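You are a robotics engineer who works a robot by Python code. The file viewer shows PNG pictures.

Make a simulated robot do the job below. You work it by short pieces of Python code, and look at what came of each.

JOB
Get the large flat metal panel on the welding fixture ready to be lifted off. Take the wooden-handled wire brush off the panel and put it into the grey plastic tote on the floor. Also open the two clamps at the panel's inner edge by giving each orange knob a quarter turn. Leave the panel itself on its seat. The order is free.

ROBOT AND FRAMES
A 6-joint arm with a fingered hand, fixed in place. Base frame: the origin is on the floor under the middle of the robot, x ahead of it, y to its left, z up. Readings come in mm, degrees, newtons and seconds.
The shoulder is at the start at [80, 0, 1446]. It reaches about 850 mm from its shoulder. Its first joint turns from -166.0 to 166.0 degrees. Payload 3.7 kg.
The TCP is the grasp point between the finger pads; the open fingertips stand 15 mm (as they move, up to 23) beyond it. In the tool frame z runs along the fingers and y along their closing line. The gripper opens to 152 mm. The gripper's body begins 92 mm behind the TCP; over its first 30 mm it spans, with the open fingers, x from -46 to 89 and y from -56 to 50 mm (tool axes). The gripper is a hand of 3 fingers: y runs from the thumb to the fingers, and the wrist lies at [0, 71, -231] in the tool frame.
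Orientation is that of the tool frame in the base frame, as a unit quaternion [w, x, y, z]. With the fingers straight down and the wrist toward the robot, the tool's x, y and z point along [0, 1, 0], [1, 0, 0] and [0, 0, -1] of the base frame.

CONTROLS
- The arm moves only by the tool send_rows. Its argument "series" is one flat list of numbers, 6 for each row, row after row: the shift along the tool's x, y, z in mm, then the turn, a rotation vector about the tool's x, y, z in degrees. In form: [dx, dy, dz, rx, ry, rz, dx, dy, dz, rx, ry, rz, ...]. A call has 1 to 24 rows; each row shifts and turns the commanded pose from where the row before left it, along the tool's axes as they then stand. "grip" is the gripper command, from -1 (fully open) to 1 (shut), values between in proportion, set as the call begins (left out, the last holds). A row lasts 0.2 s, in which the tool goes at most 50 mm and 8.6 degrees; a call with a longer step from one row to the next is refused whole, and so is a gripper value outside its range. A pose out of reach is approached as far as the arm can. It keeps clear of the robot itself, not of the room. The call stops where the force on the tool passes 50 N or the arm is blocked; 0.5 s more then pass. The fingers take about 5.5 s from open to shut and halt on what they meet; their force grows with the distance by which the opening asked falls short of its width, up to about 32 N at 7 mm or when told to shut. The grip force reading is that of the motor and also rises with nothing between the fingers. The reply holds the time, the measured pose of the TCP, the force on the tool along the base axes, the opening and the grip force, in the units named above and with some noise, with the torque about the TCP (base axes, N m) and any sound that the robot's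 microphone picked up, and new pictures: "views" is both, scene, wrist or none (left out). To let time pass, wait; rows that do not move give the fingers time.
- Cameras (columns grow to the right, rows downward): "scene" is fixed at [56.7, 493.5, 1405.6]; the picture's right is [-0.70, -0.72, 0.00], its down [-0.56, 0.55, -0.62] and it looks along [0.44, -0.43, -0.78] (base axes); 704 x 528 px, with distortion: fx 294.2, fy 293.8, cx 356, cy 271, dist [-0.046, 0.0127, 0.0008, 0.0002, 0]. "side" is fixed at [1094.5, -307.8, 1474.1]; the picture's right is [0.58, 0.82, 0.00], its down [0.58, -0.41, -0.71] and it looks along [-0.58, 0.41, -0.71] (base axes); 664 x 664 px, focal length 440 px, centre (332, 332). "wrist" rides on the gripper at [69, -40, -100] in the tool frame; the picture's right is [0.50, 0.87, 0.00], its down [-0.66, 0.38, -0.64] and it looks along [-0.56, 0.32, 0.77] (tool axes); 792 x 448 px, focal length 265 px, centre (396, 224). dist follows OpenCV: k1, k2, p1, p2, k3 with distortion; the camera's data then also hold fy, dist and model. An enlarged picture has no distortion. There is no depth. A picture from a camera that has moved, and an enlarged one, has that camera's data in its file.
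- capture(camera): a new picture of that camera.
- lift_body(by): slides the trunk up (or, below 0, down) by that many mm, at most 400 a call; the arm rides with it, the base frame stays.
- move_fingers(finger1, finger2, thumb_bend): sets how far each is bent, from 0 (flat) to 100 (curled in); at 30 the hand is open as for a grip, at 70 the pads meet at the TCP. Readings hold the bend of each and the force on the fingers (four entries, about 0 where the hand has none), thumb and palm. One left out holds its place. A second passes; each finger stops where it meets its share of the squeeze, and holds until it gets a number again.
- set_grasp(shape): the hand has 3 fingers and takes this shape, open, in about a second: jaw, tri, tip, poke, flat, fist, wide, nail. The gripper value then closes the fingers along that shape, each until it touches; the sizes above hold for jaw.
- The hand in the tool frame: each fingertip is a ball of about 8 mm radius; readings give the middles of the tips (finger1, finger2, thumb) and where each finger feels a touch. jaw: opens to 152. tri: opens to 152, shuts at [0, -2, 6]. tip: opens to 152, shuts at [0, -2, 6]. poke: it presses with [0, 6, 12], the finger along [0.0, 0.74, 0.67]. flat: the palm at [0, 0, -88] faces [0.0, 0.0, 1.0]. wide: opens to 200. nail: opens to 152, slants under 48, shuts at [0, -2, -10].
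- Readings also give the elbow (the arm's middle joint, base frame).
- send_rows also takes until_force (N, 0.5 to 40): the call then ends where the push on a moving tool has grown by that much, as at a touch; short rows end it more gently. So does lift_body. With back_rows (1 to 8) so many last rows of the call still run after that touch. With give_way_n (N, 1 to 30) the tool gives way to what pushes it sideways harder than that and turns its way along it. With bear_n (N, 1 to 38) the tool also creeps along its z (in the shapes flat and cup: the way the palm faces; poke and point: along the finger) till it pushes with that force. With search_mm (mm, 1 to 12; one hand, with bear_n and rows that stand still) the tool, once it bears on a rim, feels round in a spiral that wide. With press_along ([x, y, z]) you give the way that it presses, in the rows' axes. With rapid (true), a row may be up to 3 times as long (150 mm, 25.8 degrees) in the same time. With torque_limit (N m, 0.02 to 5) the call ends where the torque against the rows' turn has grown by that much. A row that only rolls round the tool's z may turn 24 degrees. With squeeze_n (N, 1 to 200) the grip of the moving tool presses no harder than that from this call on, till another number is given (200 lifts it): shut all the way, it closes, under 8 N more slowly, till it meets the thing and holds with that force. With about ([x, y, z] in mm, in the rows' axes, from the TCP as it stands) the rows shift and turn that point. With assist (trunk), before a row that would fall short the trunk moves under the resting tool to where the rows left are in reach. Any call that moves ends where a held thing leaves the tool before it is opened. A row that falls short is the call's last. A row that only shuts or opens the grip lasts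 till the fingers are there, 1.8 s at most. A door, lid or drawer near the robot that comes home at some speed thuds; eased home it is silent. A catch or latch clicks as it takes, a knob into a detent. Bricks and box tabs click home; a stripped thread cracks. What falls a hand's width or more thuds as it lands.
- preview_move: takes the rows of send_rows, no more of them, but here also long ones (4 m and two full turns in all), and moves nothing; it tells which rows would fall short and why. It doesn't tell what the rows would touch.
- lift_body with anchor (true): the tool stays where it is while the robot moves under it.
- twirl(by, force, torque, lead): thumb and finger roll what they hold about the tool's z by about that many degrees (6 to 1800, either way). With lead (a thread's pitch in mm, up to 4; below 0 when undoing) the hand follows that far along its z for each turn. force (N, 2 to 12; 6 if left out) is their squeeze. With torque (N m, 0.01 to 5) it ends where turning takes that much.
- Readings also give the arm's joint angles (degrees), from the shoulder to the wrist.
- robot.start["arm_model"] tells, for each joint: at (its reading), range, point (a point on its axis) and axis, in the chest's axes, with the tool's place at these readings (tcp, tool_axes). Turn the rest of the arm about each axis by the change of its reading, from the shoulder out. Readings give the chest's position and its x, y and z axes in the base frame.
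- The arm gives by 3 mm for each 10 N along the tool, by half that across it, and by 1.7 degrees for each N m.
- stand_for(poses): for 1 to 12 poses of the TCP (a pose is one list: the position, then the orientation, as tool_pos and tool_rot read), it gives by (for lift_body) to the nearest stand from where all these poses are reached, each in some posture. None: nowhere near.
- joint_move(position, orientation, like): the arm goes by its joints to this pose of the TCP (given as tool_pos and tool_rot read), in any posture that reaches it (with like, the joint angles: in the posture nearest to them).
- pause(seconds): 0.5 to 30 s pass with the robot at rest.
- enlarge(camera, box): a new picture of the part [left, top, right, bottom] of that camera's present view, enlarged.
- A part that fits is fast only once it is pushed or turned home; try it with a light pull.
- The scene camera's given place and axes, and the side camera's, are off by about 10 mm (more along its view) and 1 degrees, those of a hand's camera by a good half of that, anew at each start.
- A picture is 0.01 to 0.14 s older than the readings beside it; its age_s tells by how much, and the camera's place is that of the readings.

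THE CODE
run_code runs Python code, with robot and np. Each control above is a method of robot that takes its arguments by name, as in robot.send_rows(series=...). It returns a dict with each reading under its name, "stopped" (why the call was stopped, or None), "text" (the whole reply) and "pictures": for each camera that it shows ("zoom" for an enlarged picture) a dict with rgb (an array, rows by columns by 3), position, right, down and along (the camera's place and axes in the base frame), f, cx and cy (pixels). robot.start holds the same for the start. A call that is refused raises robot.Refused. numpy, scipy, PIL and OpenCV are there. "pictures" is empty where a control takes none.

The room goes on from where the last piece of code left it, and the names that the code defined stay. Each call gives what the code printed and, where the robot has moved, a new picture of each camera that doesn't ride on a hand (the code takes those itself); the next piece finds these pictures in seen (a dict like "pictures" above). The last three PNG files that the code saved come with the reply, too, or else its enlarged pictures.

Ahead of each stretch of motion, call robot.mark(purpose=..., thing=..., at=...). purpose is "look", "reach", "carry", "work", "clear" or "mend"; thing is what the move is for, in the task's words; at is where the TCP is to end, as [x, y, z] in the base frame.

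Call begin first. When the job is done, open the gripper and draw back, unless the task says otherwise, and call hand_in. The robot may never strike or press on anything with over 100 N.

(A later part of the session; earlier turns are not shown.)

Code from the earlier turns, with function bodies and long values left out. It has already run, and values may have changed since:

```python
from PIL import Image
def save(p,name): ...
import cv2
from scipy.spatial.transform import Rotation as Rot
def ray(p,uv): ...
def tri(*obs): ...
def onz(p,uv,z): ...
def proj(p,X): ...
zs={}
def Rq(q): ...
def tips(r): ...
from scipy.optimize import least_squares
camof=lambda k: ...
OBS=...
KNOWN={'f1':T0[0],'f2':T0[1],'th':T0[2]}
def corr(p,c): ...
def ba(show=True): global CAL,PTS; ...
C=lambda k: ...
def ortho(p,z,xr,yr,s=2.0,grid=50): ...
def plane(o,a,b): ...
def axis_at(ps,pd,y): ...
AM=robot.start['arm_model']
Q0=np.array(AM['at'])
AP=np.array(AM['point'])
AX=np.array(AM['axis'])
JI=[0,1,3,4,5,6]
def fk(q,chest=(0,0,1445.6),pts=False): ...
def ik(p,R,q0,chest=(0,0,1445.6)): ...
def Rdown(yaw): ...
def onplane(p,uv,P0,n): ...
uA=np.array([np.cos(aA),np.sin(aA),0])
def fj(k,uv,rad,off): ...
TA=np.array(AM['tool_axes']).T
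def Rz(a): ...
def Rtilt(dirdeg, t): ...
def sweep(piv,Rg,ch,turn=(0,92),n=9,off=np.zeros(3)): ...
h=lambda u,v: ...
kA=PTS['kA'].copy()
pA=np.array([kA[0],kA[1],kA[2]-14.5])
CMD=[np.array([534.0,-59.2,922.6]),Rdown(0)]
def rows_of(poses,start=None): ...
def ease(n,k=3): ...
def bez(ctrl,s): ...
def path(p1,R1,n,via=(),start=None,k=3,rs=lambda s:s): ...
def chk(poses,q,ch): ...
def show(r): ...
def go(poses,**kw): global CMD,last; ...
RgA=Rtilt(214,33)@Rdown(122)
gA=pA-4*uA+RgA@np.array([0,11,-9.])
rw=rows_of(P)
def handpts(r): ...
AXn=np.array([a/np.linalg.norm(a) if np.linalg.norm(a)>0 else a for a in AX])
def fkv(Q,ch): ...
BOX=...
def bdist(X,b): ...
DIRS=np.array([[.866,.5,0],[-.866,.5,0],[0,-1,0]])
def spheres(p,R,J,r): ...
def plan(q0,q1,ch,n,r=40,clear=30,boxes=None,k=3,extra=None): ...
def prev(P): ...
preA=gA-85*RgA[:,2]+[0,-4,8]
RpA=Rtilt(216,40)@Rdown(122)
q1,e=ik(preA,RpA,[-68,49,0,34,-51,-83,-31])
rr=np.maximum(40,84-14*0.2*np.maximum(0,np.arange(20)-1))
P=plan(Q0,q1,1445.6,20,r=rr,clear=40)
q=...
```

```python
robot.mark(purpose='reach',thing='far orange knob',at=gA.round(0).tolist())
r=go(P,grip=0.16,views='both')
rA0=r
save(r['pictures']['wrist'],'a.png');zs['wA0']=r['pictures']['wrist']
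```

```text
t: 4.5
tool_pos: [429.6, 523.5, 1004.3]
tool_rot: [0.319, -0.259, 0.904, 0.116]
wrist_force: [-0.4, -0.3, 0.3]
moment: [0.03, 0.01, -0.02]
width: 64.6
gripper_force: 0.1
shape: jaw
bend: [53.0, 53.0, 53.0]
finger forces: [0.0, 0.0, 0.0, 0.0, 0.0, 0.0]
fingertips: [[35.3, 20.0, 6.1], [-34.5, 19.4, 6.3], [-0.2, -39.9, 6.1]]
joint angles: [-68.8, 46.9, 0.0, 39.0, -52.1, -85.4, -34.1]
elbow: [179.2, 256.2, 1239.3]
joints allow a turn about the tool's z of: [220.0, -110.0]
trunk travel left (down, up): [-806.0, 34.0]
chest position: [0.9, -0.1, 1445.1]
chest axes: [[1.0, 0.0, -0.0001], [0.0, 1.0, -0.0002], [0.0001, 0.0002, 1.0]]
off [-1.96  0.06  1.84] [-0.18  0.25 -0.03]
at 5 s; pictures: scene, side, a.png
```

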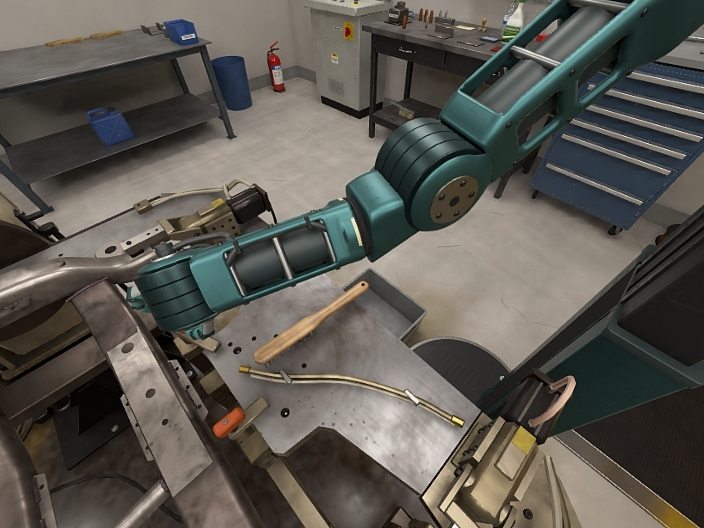

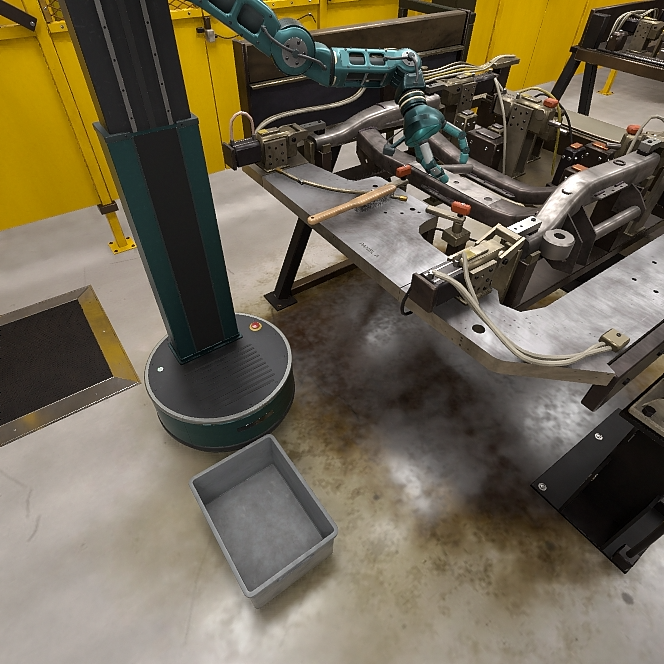

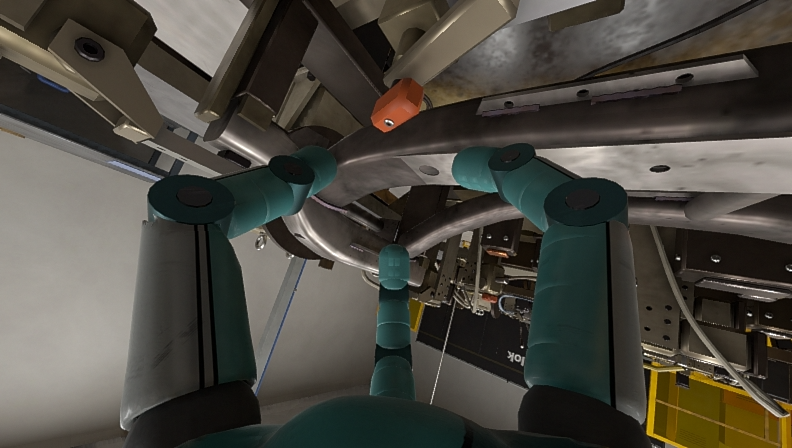

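```python
r=robot.lift_body(by=-268,anchor=True);print(r['text'])
rA1=r;T1=tips(r)
zs['dH1']=robot.enlarge(camera='side',box=[385,110,495,220])['pictures']['zoom']
zs['wA1']=robot.enlarge(camera='wrist',box=[230,70,600,280])['pictures']['zoom']
print([proj(C('dH1'),t).round(1) for t in T1]);print([proj(C('wA1'),t).round(1) for t in list(T1)+[kA,PTS['xm1']]])
print(zs['wA1']['position'],np.array(r['tool_pos'])+Rq(r['tool_rot'])@[69,-40,-100])
save(zs['dH1'],'a.png');save(zs['wA1'],'b.png')
```

```text
t: 8.9
tool_pos: [431.1, 524.2, 1004.6]
tool_rot: [0.32, -0.259, 0.904, 0.117]
wrist_force: [0.0, -0.1, 0.4]
moment: [-0.02, -0.01, 0.02]
width: 64.6
gripper_force: 0.1
shape: jaw
bend: [53.0, 53.0, 53.0]
finger forces: [0.0, 0.1, 0.0, 0.1, 0.1, 0.0]
fingertips: [[35.3, 20.0, 6.1], [-34.5, 19.4, 6.3], [-0.2, -39.9, 6.1]]
joint angles: [-68.8, 59.8, 0.0, 71.7, -58.2, -112.4, -71.5]
elbow: [191.7, 291.8, 1038.2]
trunk travel left (down, up): [-538.0, 302.0]
chest position: [-0.3, -0.4, 1179.8]
chest axes: [[1.0, 0.0, 0.0], [0.0, 1.0, -0.0002], [0.0, 0.0002, 1.0]]
[array([311.8, 387.5]), array([466.7, 306. ]), array([359.1, 416.1])]
[array([528.5, 212.8]), array([359.3, 404.7]), array([199.3, 215.4]), array([336.9, 118.3]), array([688.6, 218.3])]
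[ 355.2  426.  1035.7] [ 355.42  425.81 1035.48]
at 9 s; pictures: scene, side, a.png, b.png
```

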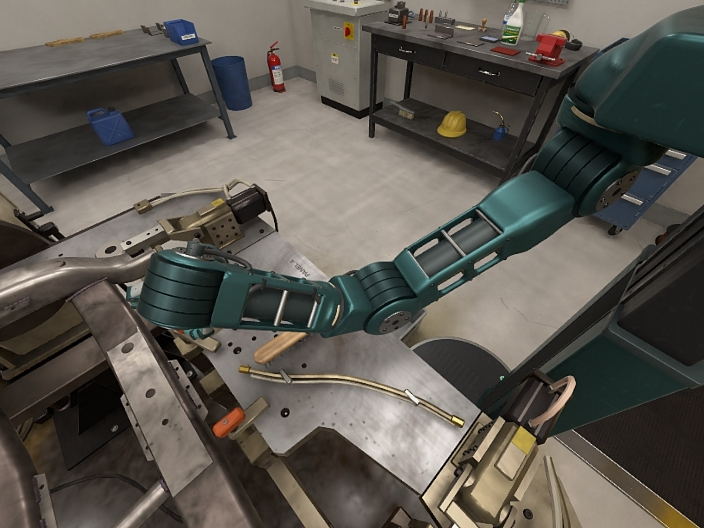

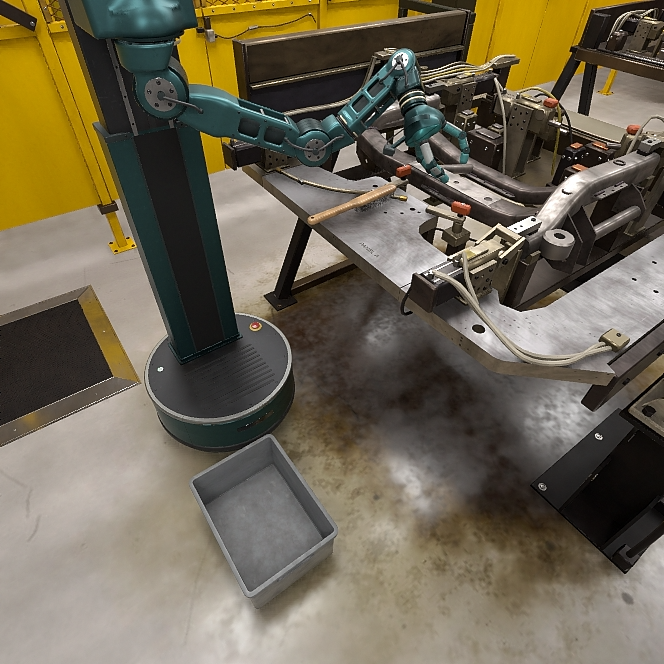

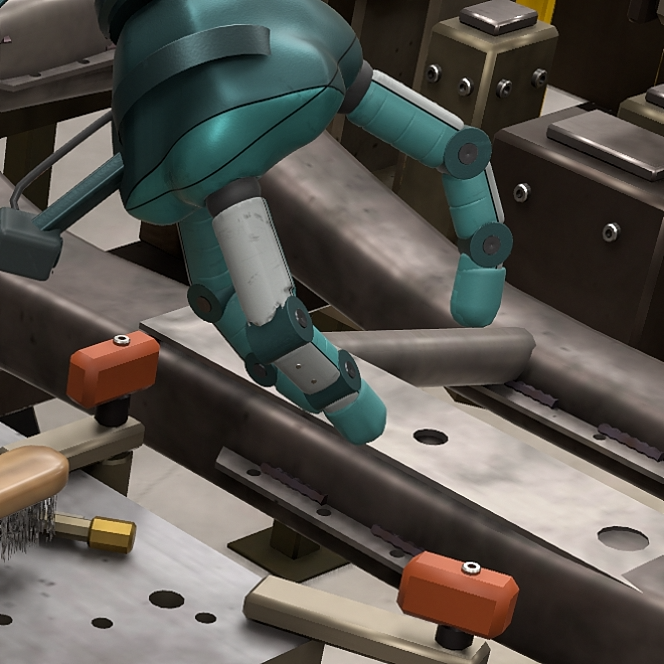

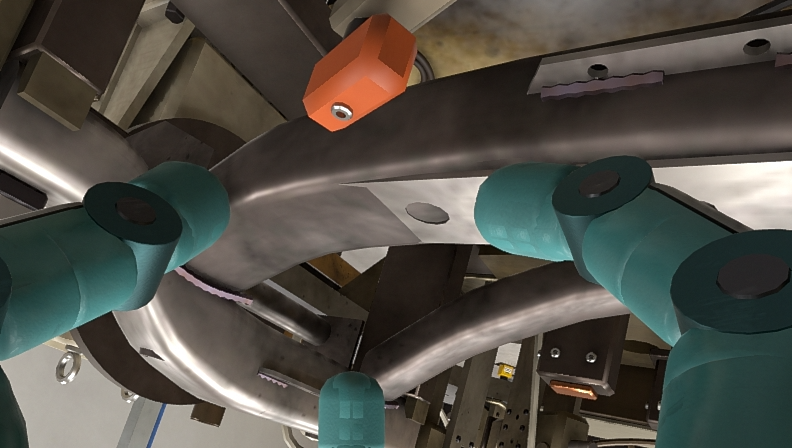

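```python
OBS['g1']=[('wA1',(518,209))];OBS['g2']=[('wA1',(351,400)),('dH1',(474,305))];OBS['g3']=[('wA1',(186,207)),('dH1',(363,421))]
KNOWN.update(g1=T1[0],g2=T1[1],g3=T1[2])
OBS['f1']=OBS['f1'][:2]+[('w0',(578,119))];OBS['f2']=OBS['f2'][:2]+[('w0',(394,298))];OBS['th']=OBS['th'][:1]+[('w0',(209,117))]
OBS['kA']=OBS['kA'][:2]+[('wA1',(343,113))]
OBS['xm0']=[('wA1',(427,213)),('dH1',(623,538))]
OBS['xm1']=OBS['xm1'][:2]+[('wA0',(659.5,168.5))]
OBS['fl2']=[('wA1',(757,46)),('dH1',(324,511))]
ba()
kA=PTS['kA'].copy();kB=PTS['kB'].copy()
P0=np.array(rA1['tool_pos']);R0=Rq(rA1['tool_rot'])
print('f2 side',[fj('dH1',uv,[-.866,.5,0],o) for uv,o in(((357,88),0),((468,153),12),((491,245),11),((474,305),0))])
print('f1 wrist',[fj('wA1',uv,[.866,.5,0],o) for uv,o in(((753,275),12),((599,182),11),((518,209),0))])
print('th wrist',[fj('wA1',uv,[0,-1,0],o) for uv,o in(((135,210),11),((186,207),0))])
def knobmesh(k,ang,L=(-28,22),hw=10.5,H=26,c=6,top=-1.5):
    a=np.radians(ang);u=np.array([np.cos(a),np.sin(a),0]);n=np.array([-u[1],u[0],0]);z=np.array([0,0,1.])
    F=[]
    F.append([(L[0]+c,-hw+c,top),(L[1]-c,-hw+c,top),(L[1]-c,hw-c,top),(L[0]+c,hw-c,top)])
    for s in(-1,1):F.append([(L[0]+c,s*hw,top-c),(L[1]-c,s*hw,top-c),(L[1]-c,s*hw,top-H+c),(L[0]+c,s*hw,top-H+c)])
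    for e in L:F.append([(e,-hw+c,top-c),(e,hw-c,top-c),(e,hw-c,top-H+c),(e,-hw+c,top-H+c)])
    return [np.array([k+a*u+b*n+cc*z for a,b,cc in f]) for f in F]
def overlay(p,polys,sc=1,pts=()):
    im=cv2.resize(np.asarray(p['rgb']).astype(np.uint8),None,fx=sc,fy=sc,interpolation=cv2.INTER_CUBIC)
    for f in polys:
        cv2.polylines(im,[np.array([((proj(p,x)+.5)*sc-.5)*16 for x in f]).round().astype(np.int32)],True,(0,255,0),1,cv2.LINE_AA,4)
    for x,rad in pts:
        cv2.circle(im,tuple(int(v) for v in proj(p,x)*sc),int(rad*sc*p['f']/((x-p['position'])@p['along'])),(255,255,0),1,cv2.LINE_AA)
    return im
zs['wA2']=robot.enlarge(camera='wrist',box=[330,65,470,144])['pictures']['zoom']
M=knobmesh(kA,24.1)
Image.fromarray(overlay(C('wA2'),M)).save('a.png');Image.fromarray(overlay(C('sA'),M)).save('b.png');Image.fromarray(overlay(C('sB'),knobmesh(kB,90))).save('c.png')
```

```text
[[12.49  3.28 -8.93  0.6  -0.04  0.11]
 [10.85 -0.83  5.83 -0.16  0.65 -0.39]
 [ 1.6   1.3  -1.12 -0.44 -0.3  -0.19]]
f1 [577.1  13.7 916. ] [('sH', [-0.2, -0.8]), ('dH', [-0.4, 0.1]), ('w0', [-0.0, -0.2])]
f2 [ 576.  -132.8  915.7] [('sH', [0.6, 0.8]), ('dH', [0.4, -0.1]), ('w0', [0.2, 0.8])]
th [449.1 -59.3 916.7] [('sH', [-0.3, 0.1]), ('w0', [0.0, -0.0])]
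bh [296.5 223.4 908.4] [('sBr', [0.1, -0.0]), ('dBr', [0.2, 0.0])]
kA [478.6 549.7 928.5] [('sA', [-0.3, -0.8]), ('dA', [-0.1, -0.1]), ('wA1', [0.7, -0.4])]
kB [248.2 564.4 933.7] [('sB', [-0.0, -0.0]), ('dB', [-0.3, 0.1])]
h1 [368.4 491.7 880. ] [('sA', [-0.0, -0.0]), ('dB', [-0.2, -0.1])]
h2 [389.6 495.2 880. ] [('sA', [-0.0, -0.0]), ('dB', [-0.1, -0.1])]
h3 [367.9 454.8 880.1] [('sBr', [-0.0, 0.0]), ('dB', [-0.2, 0.1])]
h5 [341.2 420.5 880.1] [('sBr', [-0.1, -0.0]), ('dB', [-0.3, 0.0])]
h4 [213.2 491.6 880.1] [('z1', [-0.0, 0.0]), ('dB', [-0.2, 0.4])]
t1 [ 717.5 -269.   177.4] [('sT', [-0.2, -0.5]), ('dT', [-0.6, 0.1]), ('wT', [1.2, -3.5])]
t2 [ 338.8 -271.2  176.3] [('sT', [0.0, 0.1]), ('dT', [0.9, 0.2]), ('wT', [-2.4, 2.0])]
t3 [718.2   7.2 186. ] [('dT', [-0.6, 0.1]), ('wT', [1.6, -0.8])]
tb1 [ 711.9 -267.8   -0.4] [('sT', [-1.0, 0.0]), ('wT', [-3.3, 0.7])]
pc [157.7 464.  881.1] [('z1', [0.2, -0.0]), ('dBr', [1.5, -0.1])]
ws [673.6 535.4 986.3] [('sO', [-0.1, -0.1]), ('dO', [-0.3, 0.2])]
wh1 [673.7 495.9 983.3] [('sO', [0.1, 0.0]), ('dO', [0.1, -0.1])]
wh2 [673.8 477.9 983.1] [('sO', [0.1, 0.0]), ('dO', [0.1, -0.1])]
bush [722.6 575.1 956.3] [('sO', [0.1, 0.0]), ('dO', [0.2, -0.1])]
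xm1 [377.9 634.9 919.9] [('z1', [0.7, 0.7]), ('dO', [-0.2, -0.1]), ('wA0', [-91.2, 0.7])]
xm2 [317.9 634.5 920.3] [('z1', [-0.0, -0.0]), ('dO', [-0.3, 0.1])]
g1 [399.7 529.5 978.2] [('wA1', [-0.0, -0.0])]
g2 [ 446.4  556.2 1022.9] [('wA1', [0.0, 0.1]), ('dH1', [0.2, 1.1])]
g3 [456.  492.1 997.7] [('wA1', [0.0, -0.0]), ('dH1', [0.5, -0.4])]
xm0 [490.2 632.8 921. ] [('wA1', [-0.0, -0.0]), ('dH1', [0.0, -0.1])]
fl2 [366.7 587.8 893.3] [('wA1', [0.0, -0.2]), ('dH1', [0.6, -0.6])]
sd {'kA': array([1.2, 1.4, 1.2]), 'kB': array([1.6, 1.6, 1.9]), 'bh': array([1.2, 1.3, 1.5])}
f2 side [(np.float64(41.2), np.float64(-90.5)), (np.float64(61.9), np.float64(-48.0)), (np.float64(53.6), np.float64(-13.6)), (np.float64(39.8), np.float64(5.1))]
f1 wrist [(np.float64(61.8), np.float64(-47.6)), (np.float64(54.3), np.float64(-14.4)), (np.float64(40.9), np.float64(6.2))]
th wrist [(np.float64(47.4), np.float64(-17.9)), (np.float64(40.9), np.float64(6.8))]
at 9 s; pictures: a.png, b.png, c.png
```

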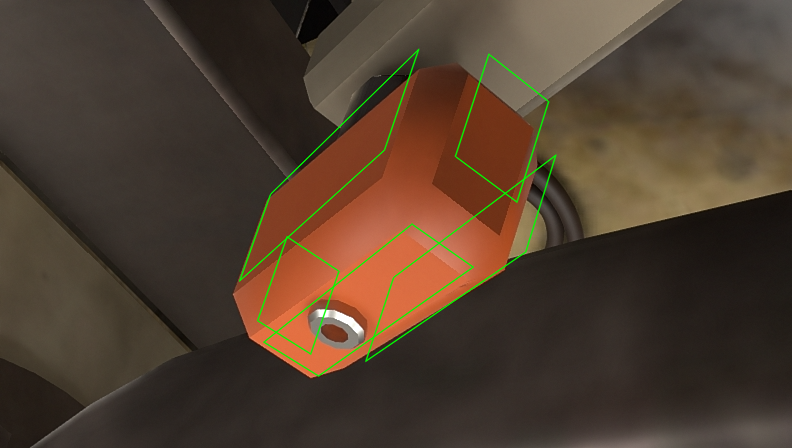

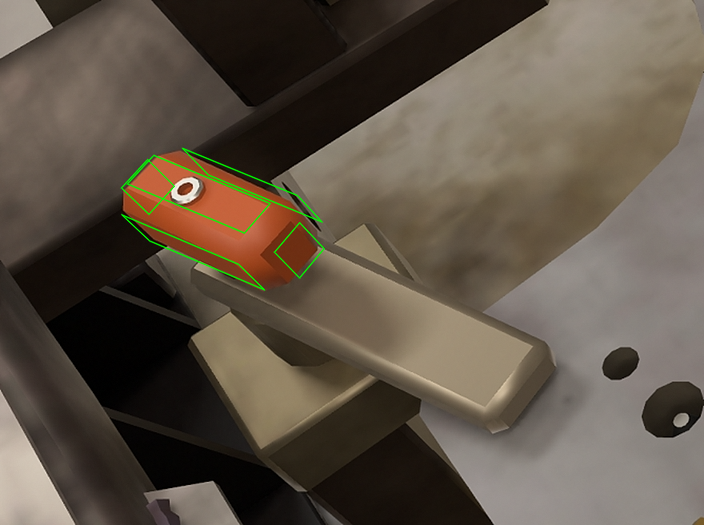

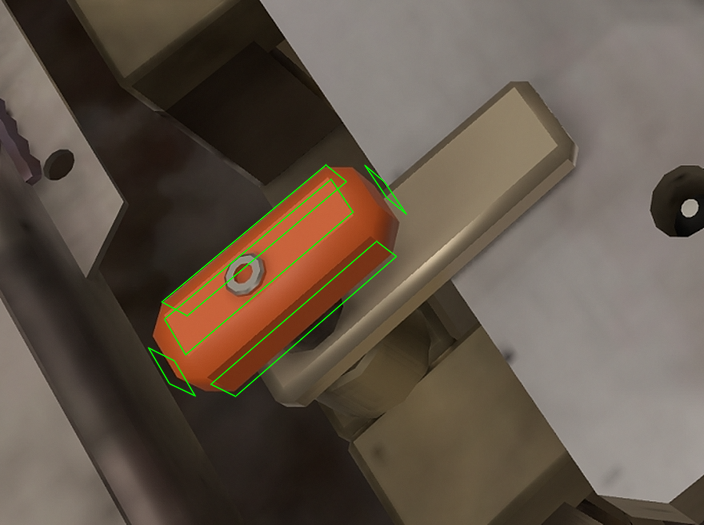

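```python
OBS['xm1']=OBS['xm1'][:2];OBS['xm2']=OBS['xm2'][:2]+[('wA0',(659.5,168.5))]
OBS['kA']=OBS['kA'][:2]+[('wA2',(335,331))]
ba()
kA=PTS['kA'].copy();kB=PTS['kB'].copy()
KM=dict(L=(-26,20),hw=10,H=25,c=4.5,top=-2)
M=knobmesh(kA,24.1,**KM)
Image.fromarray(overlay(C('wA2'),M)).save('a.png');Image.fromarray(overlay(C('dA'),M)).save('b.png');Image.fromarray(overlay(C('sB'),knobmesh(kB,90,**KM))).save('c.png')
```

```text
[[10.27  2.9  -8.08  0.62  0.03  0.32]
 [ 7.3  -3.11  6.48 -0.3   0.9  -0.34]
 [ 1.07  1.45 -2.03 -0.43 -0.09 -0.21]]
f1 [577.1  14.2 916.3] [('sH', [-0.4, -0.4]), ('dH', [-0.2, -0.0]), ('w0', [-0.1, -0.1])]
f2 [ 576.  -132.5  916.2] [('sH', [0.4, 0.5]), ('dH', [0.4, 0.1]), ('w0', [0.1, 0.7])]
th [448.8 -59.1 917.1] [('sH', [0.3, -0.2]), ('w0', [0.1, -0.1])]
bh [298.1 223.9 908.1] [('sBr', [0.0, -0.0]), ('dBr', [0.1, 0.0])]
kA [480.4 549.7 928.7] [('sA', [-0.1, 0.2]), ('dA', [-0.3, -0.3]), ('wA2', [-0.3, -0.1])]
kB [251.1 565.  933.4] [('sB', [0.0, 0.0]), ('dB', [0.0, -0.0])]
h1 [371.  491.9 880.1] [('sA', [-0.0, -0.0]), ('dB', [-0.0, -0.0])]
h2 [392.3 495.3 880.1] [('sA', [0.0, 0.0]), ('dB', [0.0, 0.0])]
h3 [370.4 455.  880.1] [('sBr', [-0.0, 0.0]), ('dB', [-0.1, 0.1])]
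h5 [343.6 420.8 880.1] [('sBr', [-0.1, -0.0]), ('dB', [-0.3, -0.0])]
h4 [215.9 492.3 880.1] [('z1', [-0.0, -0.0]), ('dB', [-0.1, -0.0])]
t1 [ 718.4 -268.5  177.6] [('sT', [-1.0, -0.5]), ('dT', [-0.7, 0.1]), ('wT', [-0.4, -2.9])]
t2 [ 339.9 -269.8  175.8] [('sT', [-0.6, 0.1]), ('dT', [0.2, 0.2]), ('wT', [-2.8, 0.7])]
t3 [719.7   8.5 184. ] [('dT', [-0.3, 0.1]), ('wT', [0.7, -0.4])]
tb1 [ 712.3 -266.8    1.1] [('sT', [-1.6, 0.0]), ('wT', [-5.5, 1.0])]
pc [160.4 465.  880.4] [('z1', [0.2, -0.0]), ('dBr', [1.4, -0.1])]
ws [675.4 534.3 987.3] [('sO', [-0.1, -0.1]), ('dO', [-0.3, 0.2])]
wh1 [675.4 494.9 984.2] [('sO', [0.1, 0.0]), ('dO', [0.2, -0.1])]
wh2 [675.3 476.9 984. ] [('sO', [0.1, 0.0]), ('dO', [0.2, -0.1])]
bush [724.5 573.8 957.4] [('sO', [0.1, 0.0]), ('dO', [0.1, -0.1])]
xm1 [381.6 635.  920.5] [('z1', [0.1, 0.0]), ('dO', [0.8, -0.3])]
xm2 [321.5 635.  919.8] [('z1', [-0.0, -0.1]), ('dO', [0.4, 0.7]), ('wA0', [0.2, 0.1])]
g1 [399.5 529.5 978.1] [('wA1', [-0.0, 0.0])]
g2 [ 446.8  556.9 1022.9] [('wA1', [-0.0, 0.0]), ('dH1', [-0.4, 0.3])]
g3 [456.9 492.3 997.6] [('wA1', [0.1, 0.0]), ('dH1', [-0.0, -0.7])]
xm0 [491.  635.1 919.7] [('wA1', [0.0, 0.0]), ('dH1', [-0.0, 0.1])]
fl2 [366.2 591.  890.2] [('wA1', [-0.0, 0.1]), ('dH1', [-0.2, 0.2])]
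sd {'kA': array([1.1, 1.3, 1.1]), 'kB': array([1.1, 1.4, 1.7]), 'bh': array([1. , 1.3, 1.5])}
at 9 s; pictures: a.png, b.png, c.png
```

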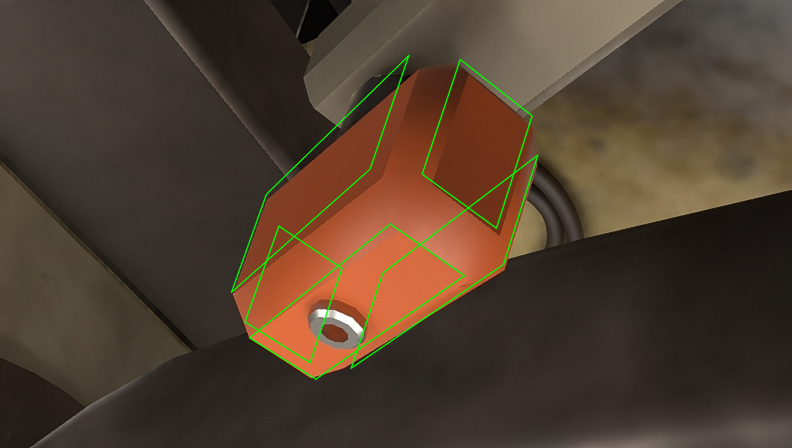

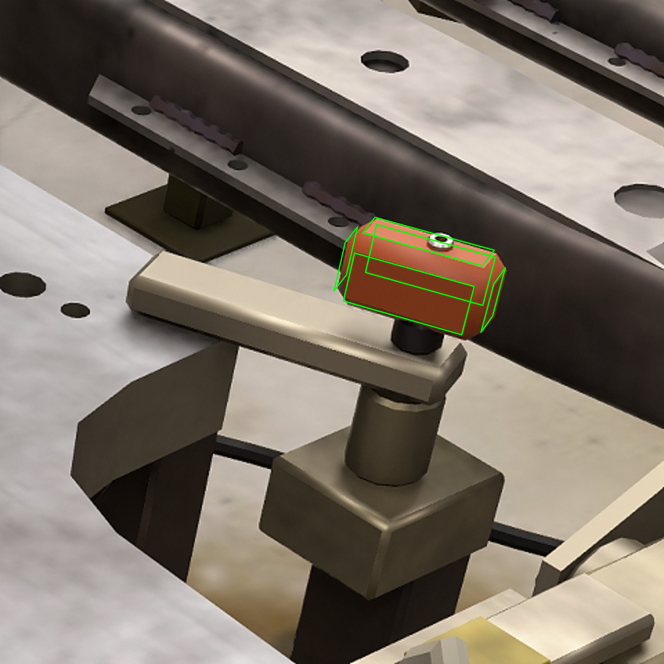

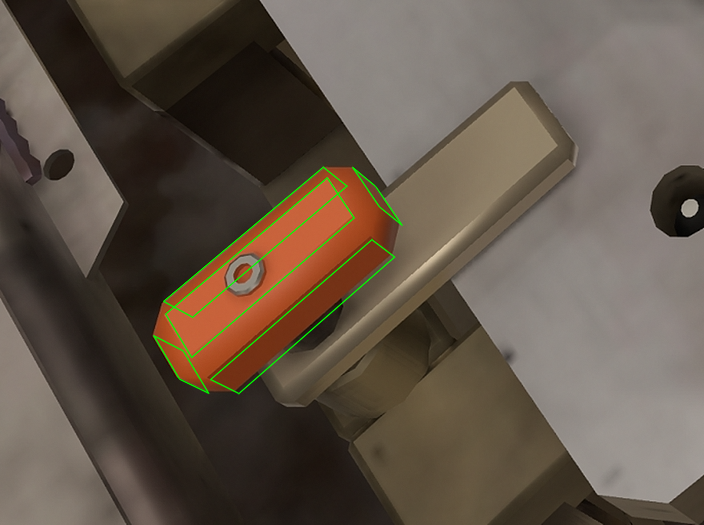

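```python
def finger_pts(r):
    j1=(np.interp(r,[8,40,84],[49,62,70.5]),np.interp(r,[8,40,84],[-43,-48,-53]));j2=(np.interp(r,[8,40,84],[28,54,81.5]),np.interp(r,[8,40,84],[-11.5,-14,-19.4]))
    return [((r,6),9),(((r+j2[0])/2,(6+j2[1])/2),10),(j2,12),(((j1[0]+j2[0])/2,(j1[1]+j2[1])/2),11),(j1,14)]
def hand(p,R,rs):
    return [(p+R@(d*a+[0,0,z]),rad) for d,r in zip(DIRS,rs) for (a,z),rad in finger_pts(r)]+[(p+R@[69,-40,-100],20)]
def kframe(ang): return Rz(ang)
def contact(p,R,piv,ang):
    K=kframe(ang);out=[]
    for d in DIRS:
        for r in np.arange(60,5,-.1):
            X=K.T@(p+R@(d*r+[0,0,6])-piv)
            if bdist(X,((-26,-10,-12.5),(20,10,12.5)))<8: out.append((round(r,1),X.round(1).tolist()));break
    return out
pA=kA-[0,0,14.5]
for g,t,d,c in((122,33,214,(-4,12,0.5)),(120,33,212,(-4,12,0.5)),(120,32,213,(-5,12,0.5))):
    RgA=Rtilt(d,t)@Rdown(g);gA=pA+kframe(24.1)@c-6*RgA[:,2]
    print(g,t,d,gA,contact(gA,RgA,pA,24.1))
    s=sweep(pA,RgA,1179.5,off=RgA.T@(gA-pA),n=7);print(s[0].round(0),s[-1].round(0))
RgA=Rtilt(213,33)@Rdown(120);gA=pA+kframe(24.1)@(-5,12,0.5)-6*RgA[:,2]
print(contact(gA,RgA,pA,24.1))
CMD=[np.array(rA1['tool_pos']),Rq(rA1['tool_rot'])]
P=path(gA,RgA,8,via=[gA-35*RgA[:,2]+[0,0,8]],k=2)
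K=kframe(24.1)
for p,R in P:
    H=hand(p,R,[38]*3)
    print(p.round(0),[round(min(bdist(K.T@(x-pA),b)-rad for x,rad in H),1) for b in(((-26,-10,-12.5),(20,10,12.5)),((-90,-12,-34),(14,12,-19)))],round(min(bdist(x,BOX['xm'])-rad for x,rad in H),1),round(min(x[2]-rad for x,rad in H),1))
def turnposes(p,R,piv,ang,n,k=2): return [(piv+Rz(ang*s)@(p-piv),Rz(ang*s)@R) for s in ease(n,k)]
PT=turnposes(gA,RgA,pA,90,14)
for p,R in PT[::3]+PT[-1:]:
    H=hand(p,R,[30,30,40]);print(p.round(0),round(min(bdist(x,BOX['xm'])-rad for x,rad in H),1),round(min(bdist(x,BOX['brush'])-rad for x,rad in H),1))
prev(P+PT)
```

```text
122 33 214 [469.14 557.19 919.72] [(np.float64(15.0), [-15.9, 18.0, -6.4]), (np.float64(10.1), [2.6, 18.0, 5.4]), (np.float64(30.3), [0.3, -18.0, -0.1])]
[-66.  72.   0.  26. -49. -95. -51.   0.] [ -44.   61.    0.   52.   19.  -68. -157.    0.]
120 33 212 [469.08 557.29 919.72] [(np.float64(14.0), [-14.9, 18.0, -6.0]), (np.float64(10.5), [3.0, 18.0, 5.5]), (np.float64(30.1), [-0.7, -17.9, -0.1])]
[-66.  78.   0.  13. -49. -92. -44.   1.] [ -44.   83.    0.    2.   26.  -44. -169.   28.]
120 32 213 [468.27 556.88 919.78] [(np.float64(14.0), [-16.0, 18.0, -5.7]), (np.float64(10.6), [2.2, 18.0, 5.5]), (np.float64(30.1), [-1.7, -17.9, -0.3])]
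[-66.  78.   0.  13. -48. -93. -45.   1.] [ -44.   83.    0.    2.   24.  -45. -168.   26.]
[(np.float64(13.9), [-15.8, 18.0, -5.8]), (np.float64(10.6), [2.1, 18.0, 5.6]), (np.float64(30.1), [-1.7, -17.9, -0.4])]
[434. 527. 998.] [np.float64(59.4), np.float64(69.1)] 74.6 964.3
[440. 533. 985.] [np.float64(45.8), np.float64(56.5)] 62.7 951.4
[446. 539. 972.] [np.float64(33.7), np.float64(44.5)] 52.3 939.0
[451. 543. 960.] [np.float64(24.0), np.float64(33.3)] 44.0 927.0
[456. 548. 948.] [np.float64(14.9), np.float64(23.0)] 34.7 915.4
[461. 552. 936.] [np.float64(8.6), np.float64(14.2)] 22.2 904.3
[466. 555. 925.] [np.float64(7.2), np.float64(8.5)] 10.7 893.5
[468. 557. 920.] [np.float64(6.7), np.float64(7.5)] 5.7 888.3
[468. 556. 920.] 9.5 57.1
[466. 551. 920.] 11.5 68.0
[467. 546. 920.] 17.5 80.3
[469. 541. 920.] 26.6 105.8
[473. 538. 920.] 32.0 122.3
[473. 537. 920.] 29.9 121.0
max step 15.5 6.92
every row is in reach
fingertips at the last pose, as now bent (base frame): [[468.0, 504.0, 895.0], [439.0, 555.0, 933.0], [505.0, 560.0, 913.0]]
at 9 s; pictures: scene, side
```

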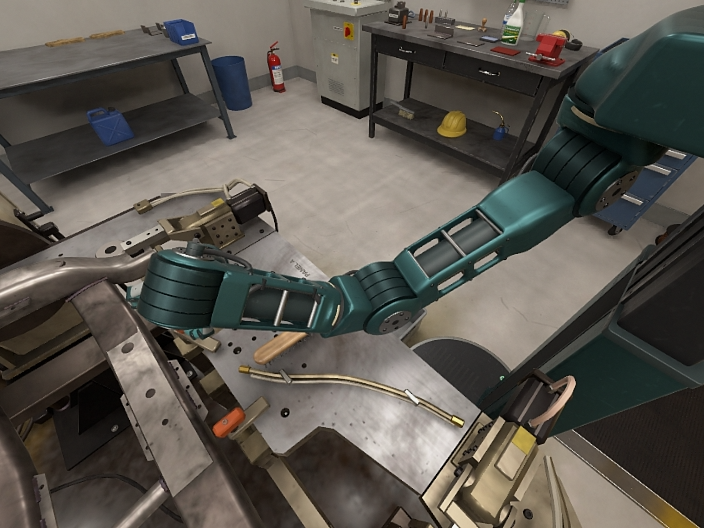

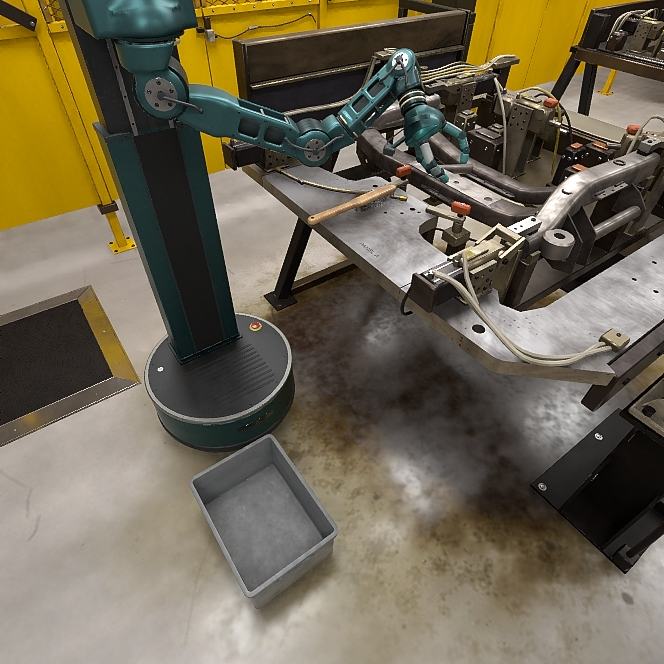

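```python
RgA=Rtilt(214.5,34)@Rdown(122);gA=pA+kframe(24.1)@(-4.5,11.3,1.0)-6*RgA[:,2]
print(contact(gA,RgA,pA,24.1));s=sweep(pA,RgA,1179.5,off=RgA.T@(gA-pA),n=7);print(s[0].round(0),s[-1].round(0))
print(robot.preview_move(series=[0]*6)['text'],T1)
assert s[:,-1].max()<0.1
P=path(gA,RgA,8,via=[gA-35*RgA[:,2]+[0,0,8]],k=2)
r=go(P,grip=0.22)
zs['wA3']=robot.enlarge(camera='wrist',box=[260,110,540,268])['pictures']['zoom']
zs['dA3']=robot.enlarge(camera='side',box=[410,160,500,250])['pictures']['zoom']
M=knobmesh(kA,24.1,**KM)
Image.fromarray(overlay(C('wA3'),M,pts=[(t,8) for t in tips(r)])).save('a.png');Image.fromarray(overlay(C('dA3'),M,pts=[(t,8) for t in tips(r)])).save('b.png')
print(contact(np.array(r['tool_pos']),Rq(r['tool_rot']),pA,24.1))
```

```text
[(np.float64(16.6), [-17.5, 18.0, -6.8]), (np.float64(11.4), [2.8, 18.0, 6.7]), (np.float64(29.6), [-0.2, -18.0, 0.3])]
[-66.  70.   0.  32. -50. -97. -52.   0.] [ -44.   61.    0.   51.   20.  -67. -158.    0.]
every row is in reach
fingertips at the last pose, as now bent (base frame): [[400.0, 529.0, 977.0], [446.0, 556.0, 1022.0], [455.0, 492.0, 997.0]] [[ 400.06  529.39  978.28]
 [ 446.64  556.41 1022.69]
 [ 456.05  493.12  998.22]]
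t: 10.9
tool_pos: [467.4, 556.2, 919.1]
tool_rot: [0.281, -0.263, 0.918, 0.093]
wrist_force: [0.9, -0.1, 0.3]
moment: [0.02, 0.02, 0.01]
width: 58.5
gripper_force: 0.1
shape: jaw
bend: [55.0, 55.0, 55.0]
finger forces: [0.1, 0.0, 0.1, 0.0, 0.0, 0.0]
fingertips: [[33.6, 18.7, 6.1], [-33.6, 19.3, 6.5], [-1.0, -36.6, 5.1]]
joint angles: [-65.9, 69.0, 0.0, 33.2, -50.1, -97.1, -52.4]
elbow: [215.4, 300.4, 1090.0]
joints allow a turn about the tool's z of: [10.0, -100.0]
trunk travel left (down, up): [-538.0, 302.0]
chest position: [-0.5, -0.4, 1179.9]
chest axes: [[1.0, 0.0, 0.0001], [0.0, 1.0, -0.0002], [-0.0001, 0.0002, 1.0]]
off [-1.52 -0.07 -1.06] [ 0.17 -0.42 -0.06]
[(np.float64(15.2), [-17.7, 18.0, -7.3]), (np.float64(10.4), [0.7, 17.9, 5.2]), (np.float64(30.1), [-1.5, -17.9, -0.7])]
at 11 s; pictures: scene, side, a.png, b.png
```

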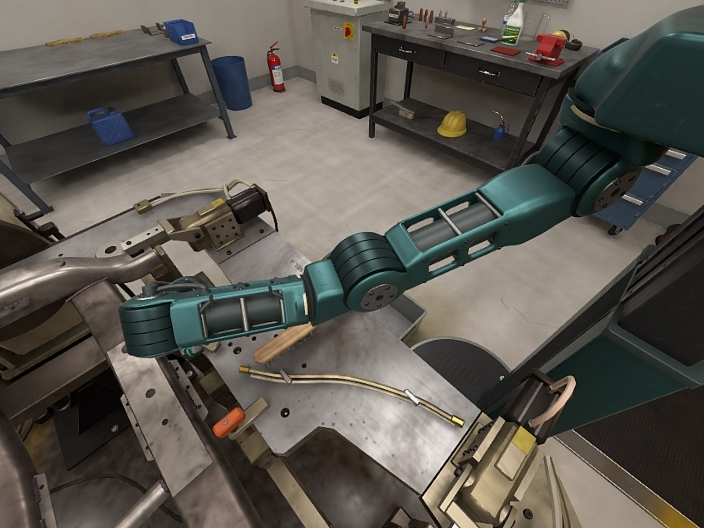

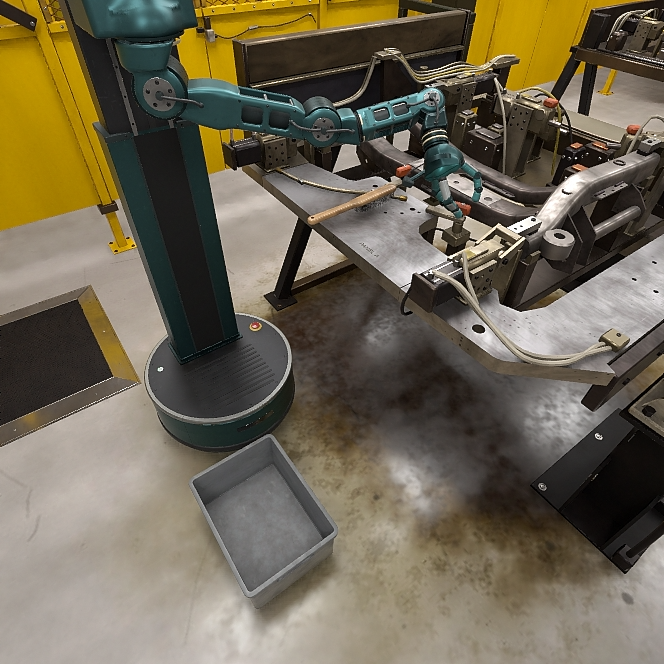

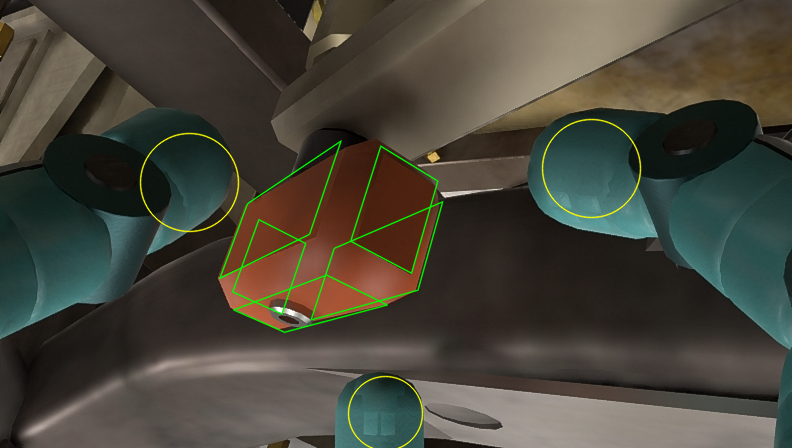

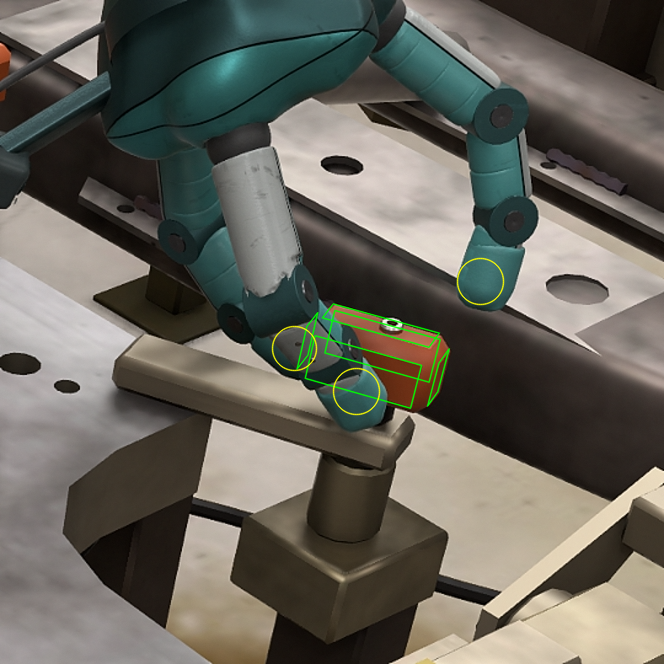

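```python
CMD[0]=CMD[0]+np.array([-1.0,-0.4,-1.0])
r=go([(gA,RgA)]*10,grip=1,squeeze_n=20)
def look(r,k,ang,box=[410,160,500,250]):
    zs['wX']=robot.enlarge(camera='wrist',box=[260,110,540,268])['pictures']['zoom']
    zs['dX']=robot.enlarge(camera='side',box=box)['pictures']['zoom']
    M=knobmesh(k,ang,**KM)
    Image.fromarray(overlay(C('wX'),M,pts=[(t,8) for t in tips(r)])).save('a.png');Image.fromarray(overlay(C('dX'),M)).save('b.png')
    print('tips in knob frame',(tips(r)-k+[0,0,14.5])@Rz(ang))
look(r,kA,24.1)
```

```text
t: 13.3
tool_pos: [468.9, 558.3, 920.2]
tool_rot: [0.281, -0.264, 0.918, 0.093]
wrist_force: [-1.3, 0.9, -0.1]
mean force: [0.14, -0.35, 0.01]
moment: [0.04, 0.01, -0.02]
width: 22.4
gripper_force: 0.0
shape: jaw
bend: [68.0, 69.0, 59.0]
finger forces: [2.2, 0.1, 0.0, 0.0, 0.8, 0.0]
fingertips: [[10.4, 6.5, 7.0], [-8.2, 5.0, 6.3], [-0.7, -29.7, 5.6]]
touch: [[11.1, -1.1, 5.5], -, [-0.9, -21.8, 7.0]]
joint angles: [-65.8, 69.5, 0.0, 32.3, -50.0, -96.8, -52.1]
elbow: [215.1, 302.5, 1093.3]
joints allow a turn about the tool's z of: [10.0, -100.0]
trunk travel left (down, up): [-538.0, 302.0]
chest position: [-0.5, -0.2, 1179.9]
chest axes: [[1.0, 0.0002, 0.0001], [-0.0002, 1.0, -0.0004], [-0.0001, 0.0004, 1.0]]
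off [-0.02  2.03  0.04] [ 0.14 -0.43  0.05]
tips in knob frame [[-12.55  18.56  -5.49]
 [  2.5   19.01   5.56]
 [  1.03 -16.19   1.12]]
at 13 s; pictures: scene, side, a.png, b.png
```

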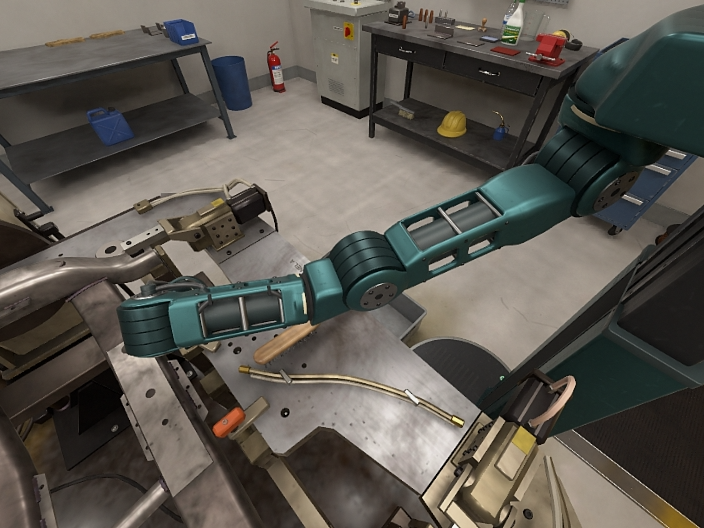

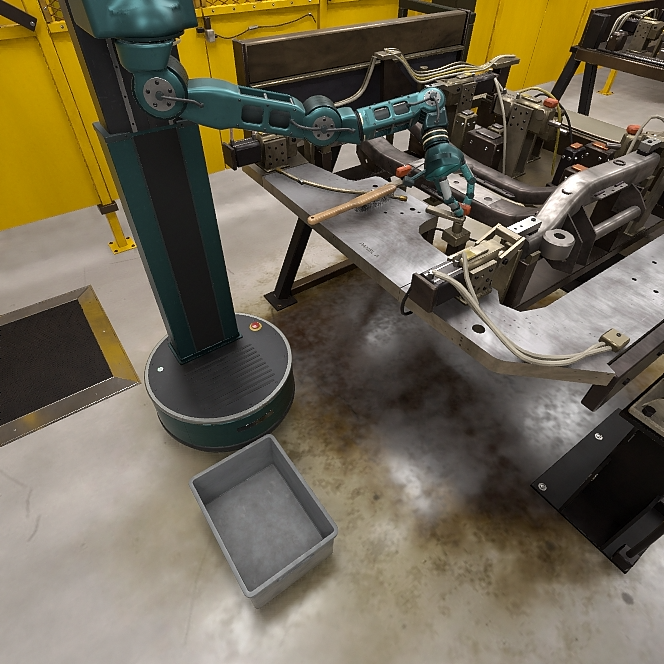

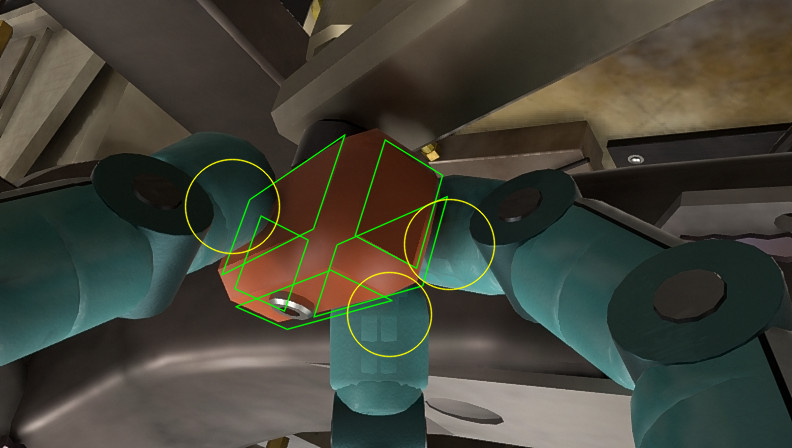

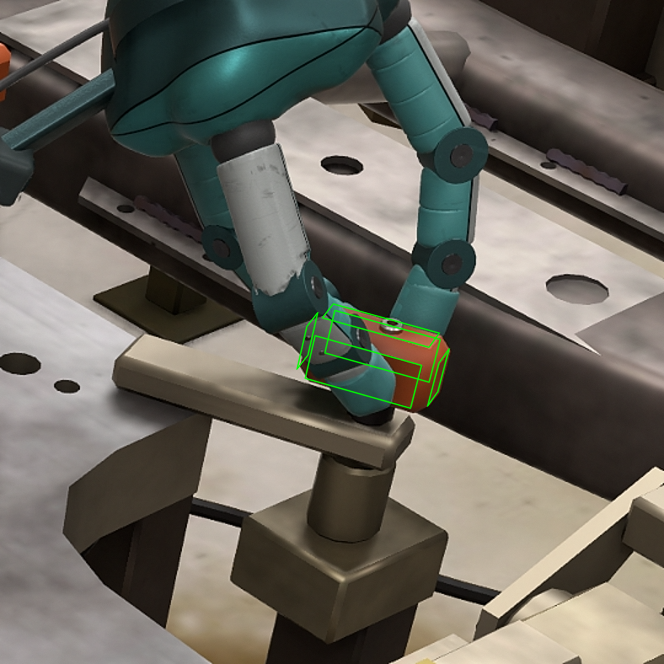

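```python
r=robot.pause(seconds=0.5);print(r['text']);look(r,kA,24.1)
```

```text
t: 13.8
tool_pos: [467.8, 557.9, 917.7]
tool_rot: [0.28, -0.264, 0.918, 0.093]
wrist_force: [-0.4, 3.0, 0.5]
mean force: [-1.69, 1.92, -0.07]
moment: [0.01, 0.0, -0.07]
width: 20.1
gripper_force: 20.3
shape: jaw
bend: [70.0, 71.0, 59.0]
finger forces: [17.0, 0.1, 0.0, 0.0, 12.8, 0.0]
fingertips: [[7.3, 4.2, 6.1], [-5.3, 2.3, 5.1], [0.1, -27.9, 5.3]]
touch: [[5.2, 1.1, 6.3], -, [-1.0, -21.7, 6.7]]
joint angles: [-65.8, 69.5, 0.0, 32.1, -50.0, -96.7, -52.0]
elbow: [215.1, 302.5, 1093.3]
trunk travel left (down, up): [-538.0, 302.0]
chest position: [0.6, 2.4, 1179.4]
chest axes: [[1.0, 0.0003, -0.0001], [-0.0003, 1.0, -0.0009], [0.0001, 0.0009, 1.0]]
tips in knob frame [[-11.36  16.62  -5.55]
 [ -1.32  16.     2.34]
 [ -1.23 -14.43  -1.56]]
at 14 s; pictures: scene, side, a.png, b.png
```

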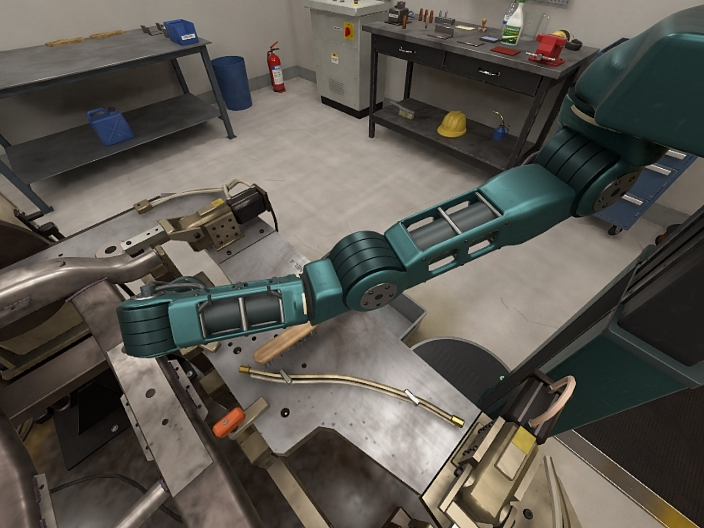

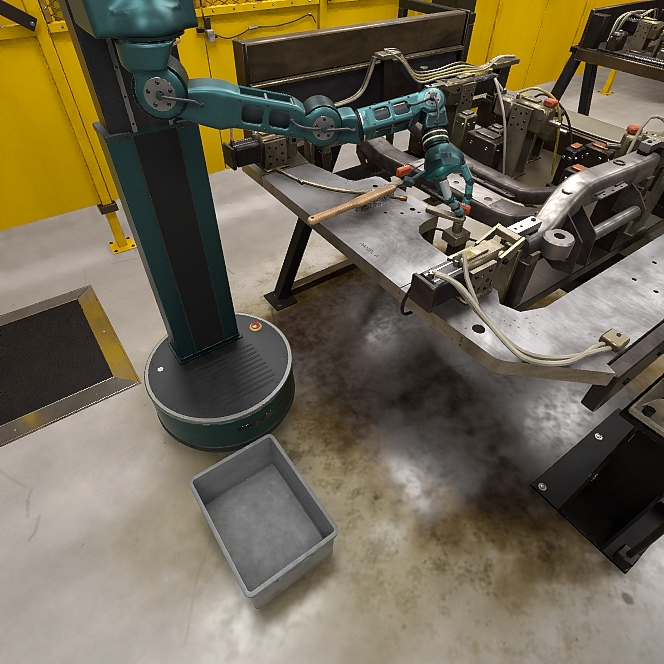

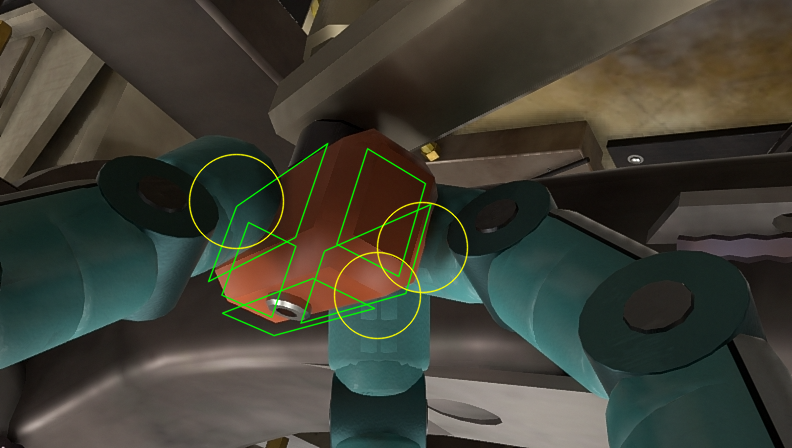

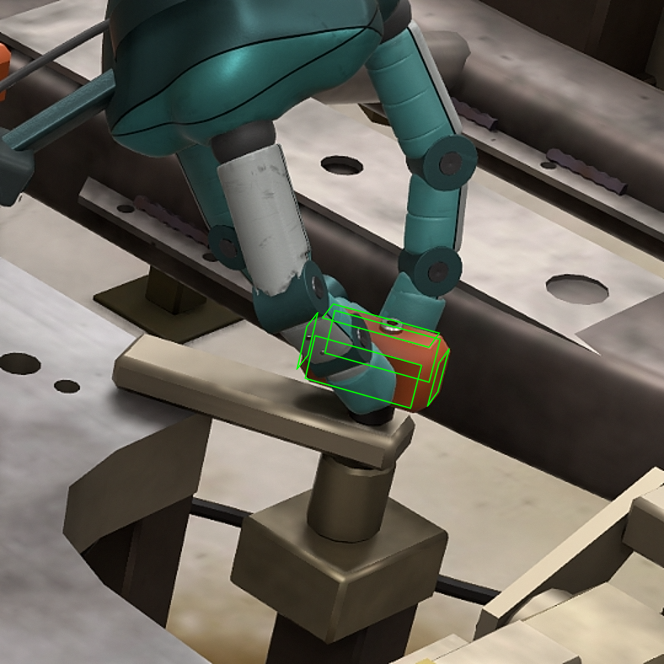

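```python
nA_=Rz(24.1)[:,1]
def poseA(a,sh=2.5): return (pA+Rz(a)@(gA-pA-nA_*sh*min(1,abs(a)/8)),Rz(a)@RgA)
robot.mark(purpose='work',thing='far orange knob',at=poseA(90)[0].round(0).tolist())
r=go([poseA(a) for a in(2,6,11,16,21,26,30)],torque_limit=0.8,squeeze_n=28)
look(r,kA,24.1+30)
```

```text
t: 15.6
tool_pos: [466.1, 552.7, 917.0]
tool_rot: [0.244, -0.493, 0.819, 0.163]
wrist_force: [-5.5, 3.5, -0.3]
moment: [0.05, 0.03, -0.1]
width: 20.6
gripper_force: 28.3
shape: jaw
bend: [70.0, 72.0, 59.0]
finger forces: [32.0, 29.1, 0.0, 0.1, 25.6, 0.0]
fingertips: [[5.4, 4.3, 6.8], [-4.2, 2.0, 4.4], [0.1, -27.1, 4.7]]
touch: [[3.7, 1.1, 5.5], [-1.0, 0.2, 4.4], [-1.1, -22.6, 6.0]]
joint angles: [-60.0, 53.7, 0.0, 67.6, -37.3, -87.0, -89.2]
elbow: [227.4, 255.9, 1005.2]
joints allow a turn about the tool's z of: [270.0, -70.0]
trunk travel left (down, up): [-538.0, 302.0]
chest position: [0.1, 2.9, 1179.5]
chest axes: [[1.0, 0.0002, 0.0003], [-0.0002, 1.0, -0.0014], [-0.0003, 0.0014, 1.0]]
off [-3.09  4.52 -3.16] [0.16 0.05 0.13]
tips in knob frame [[ -7.27  17.73  -5.73]
 [ -0.37  16.23   1.57]
 [  0.54 -12.97  -1.85]]
at 16 s; pictures: scene, side, a.png, b.png
```

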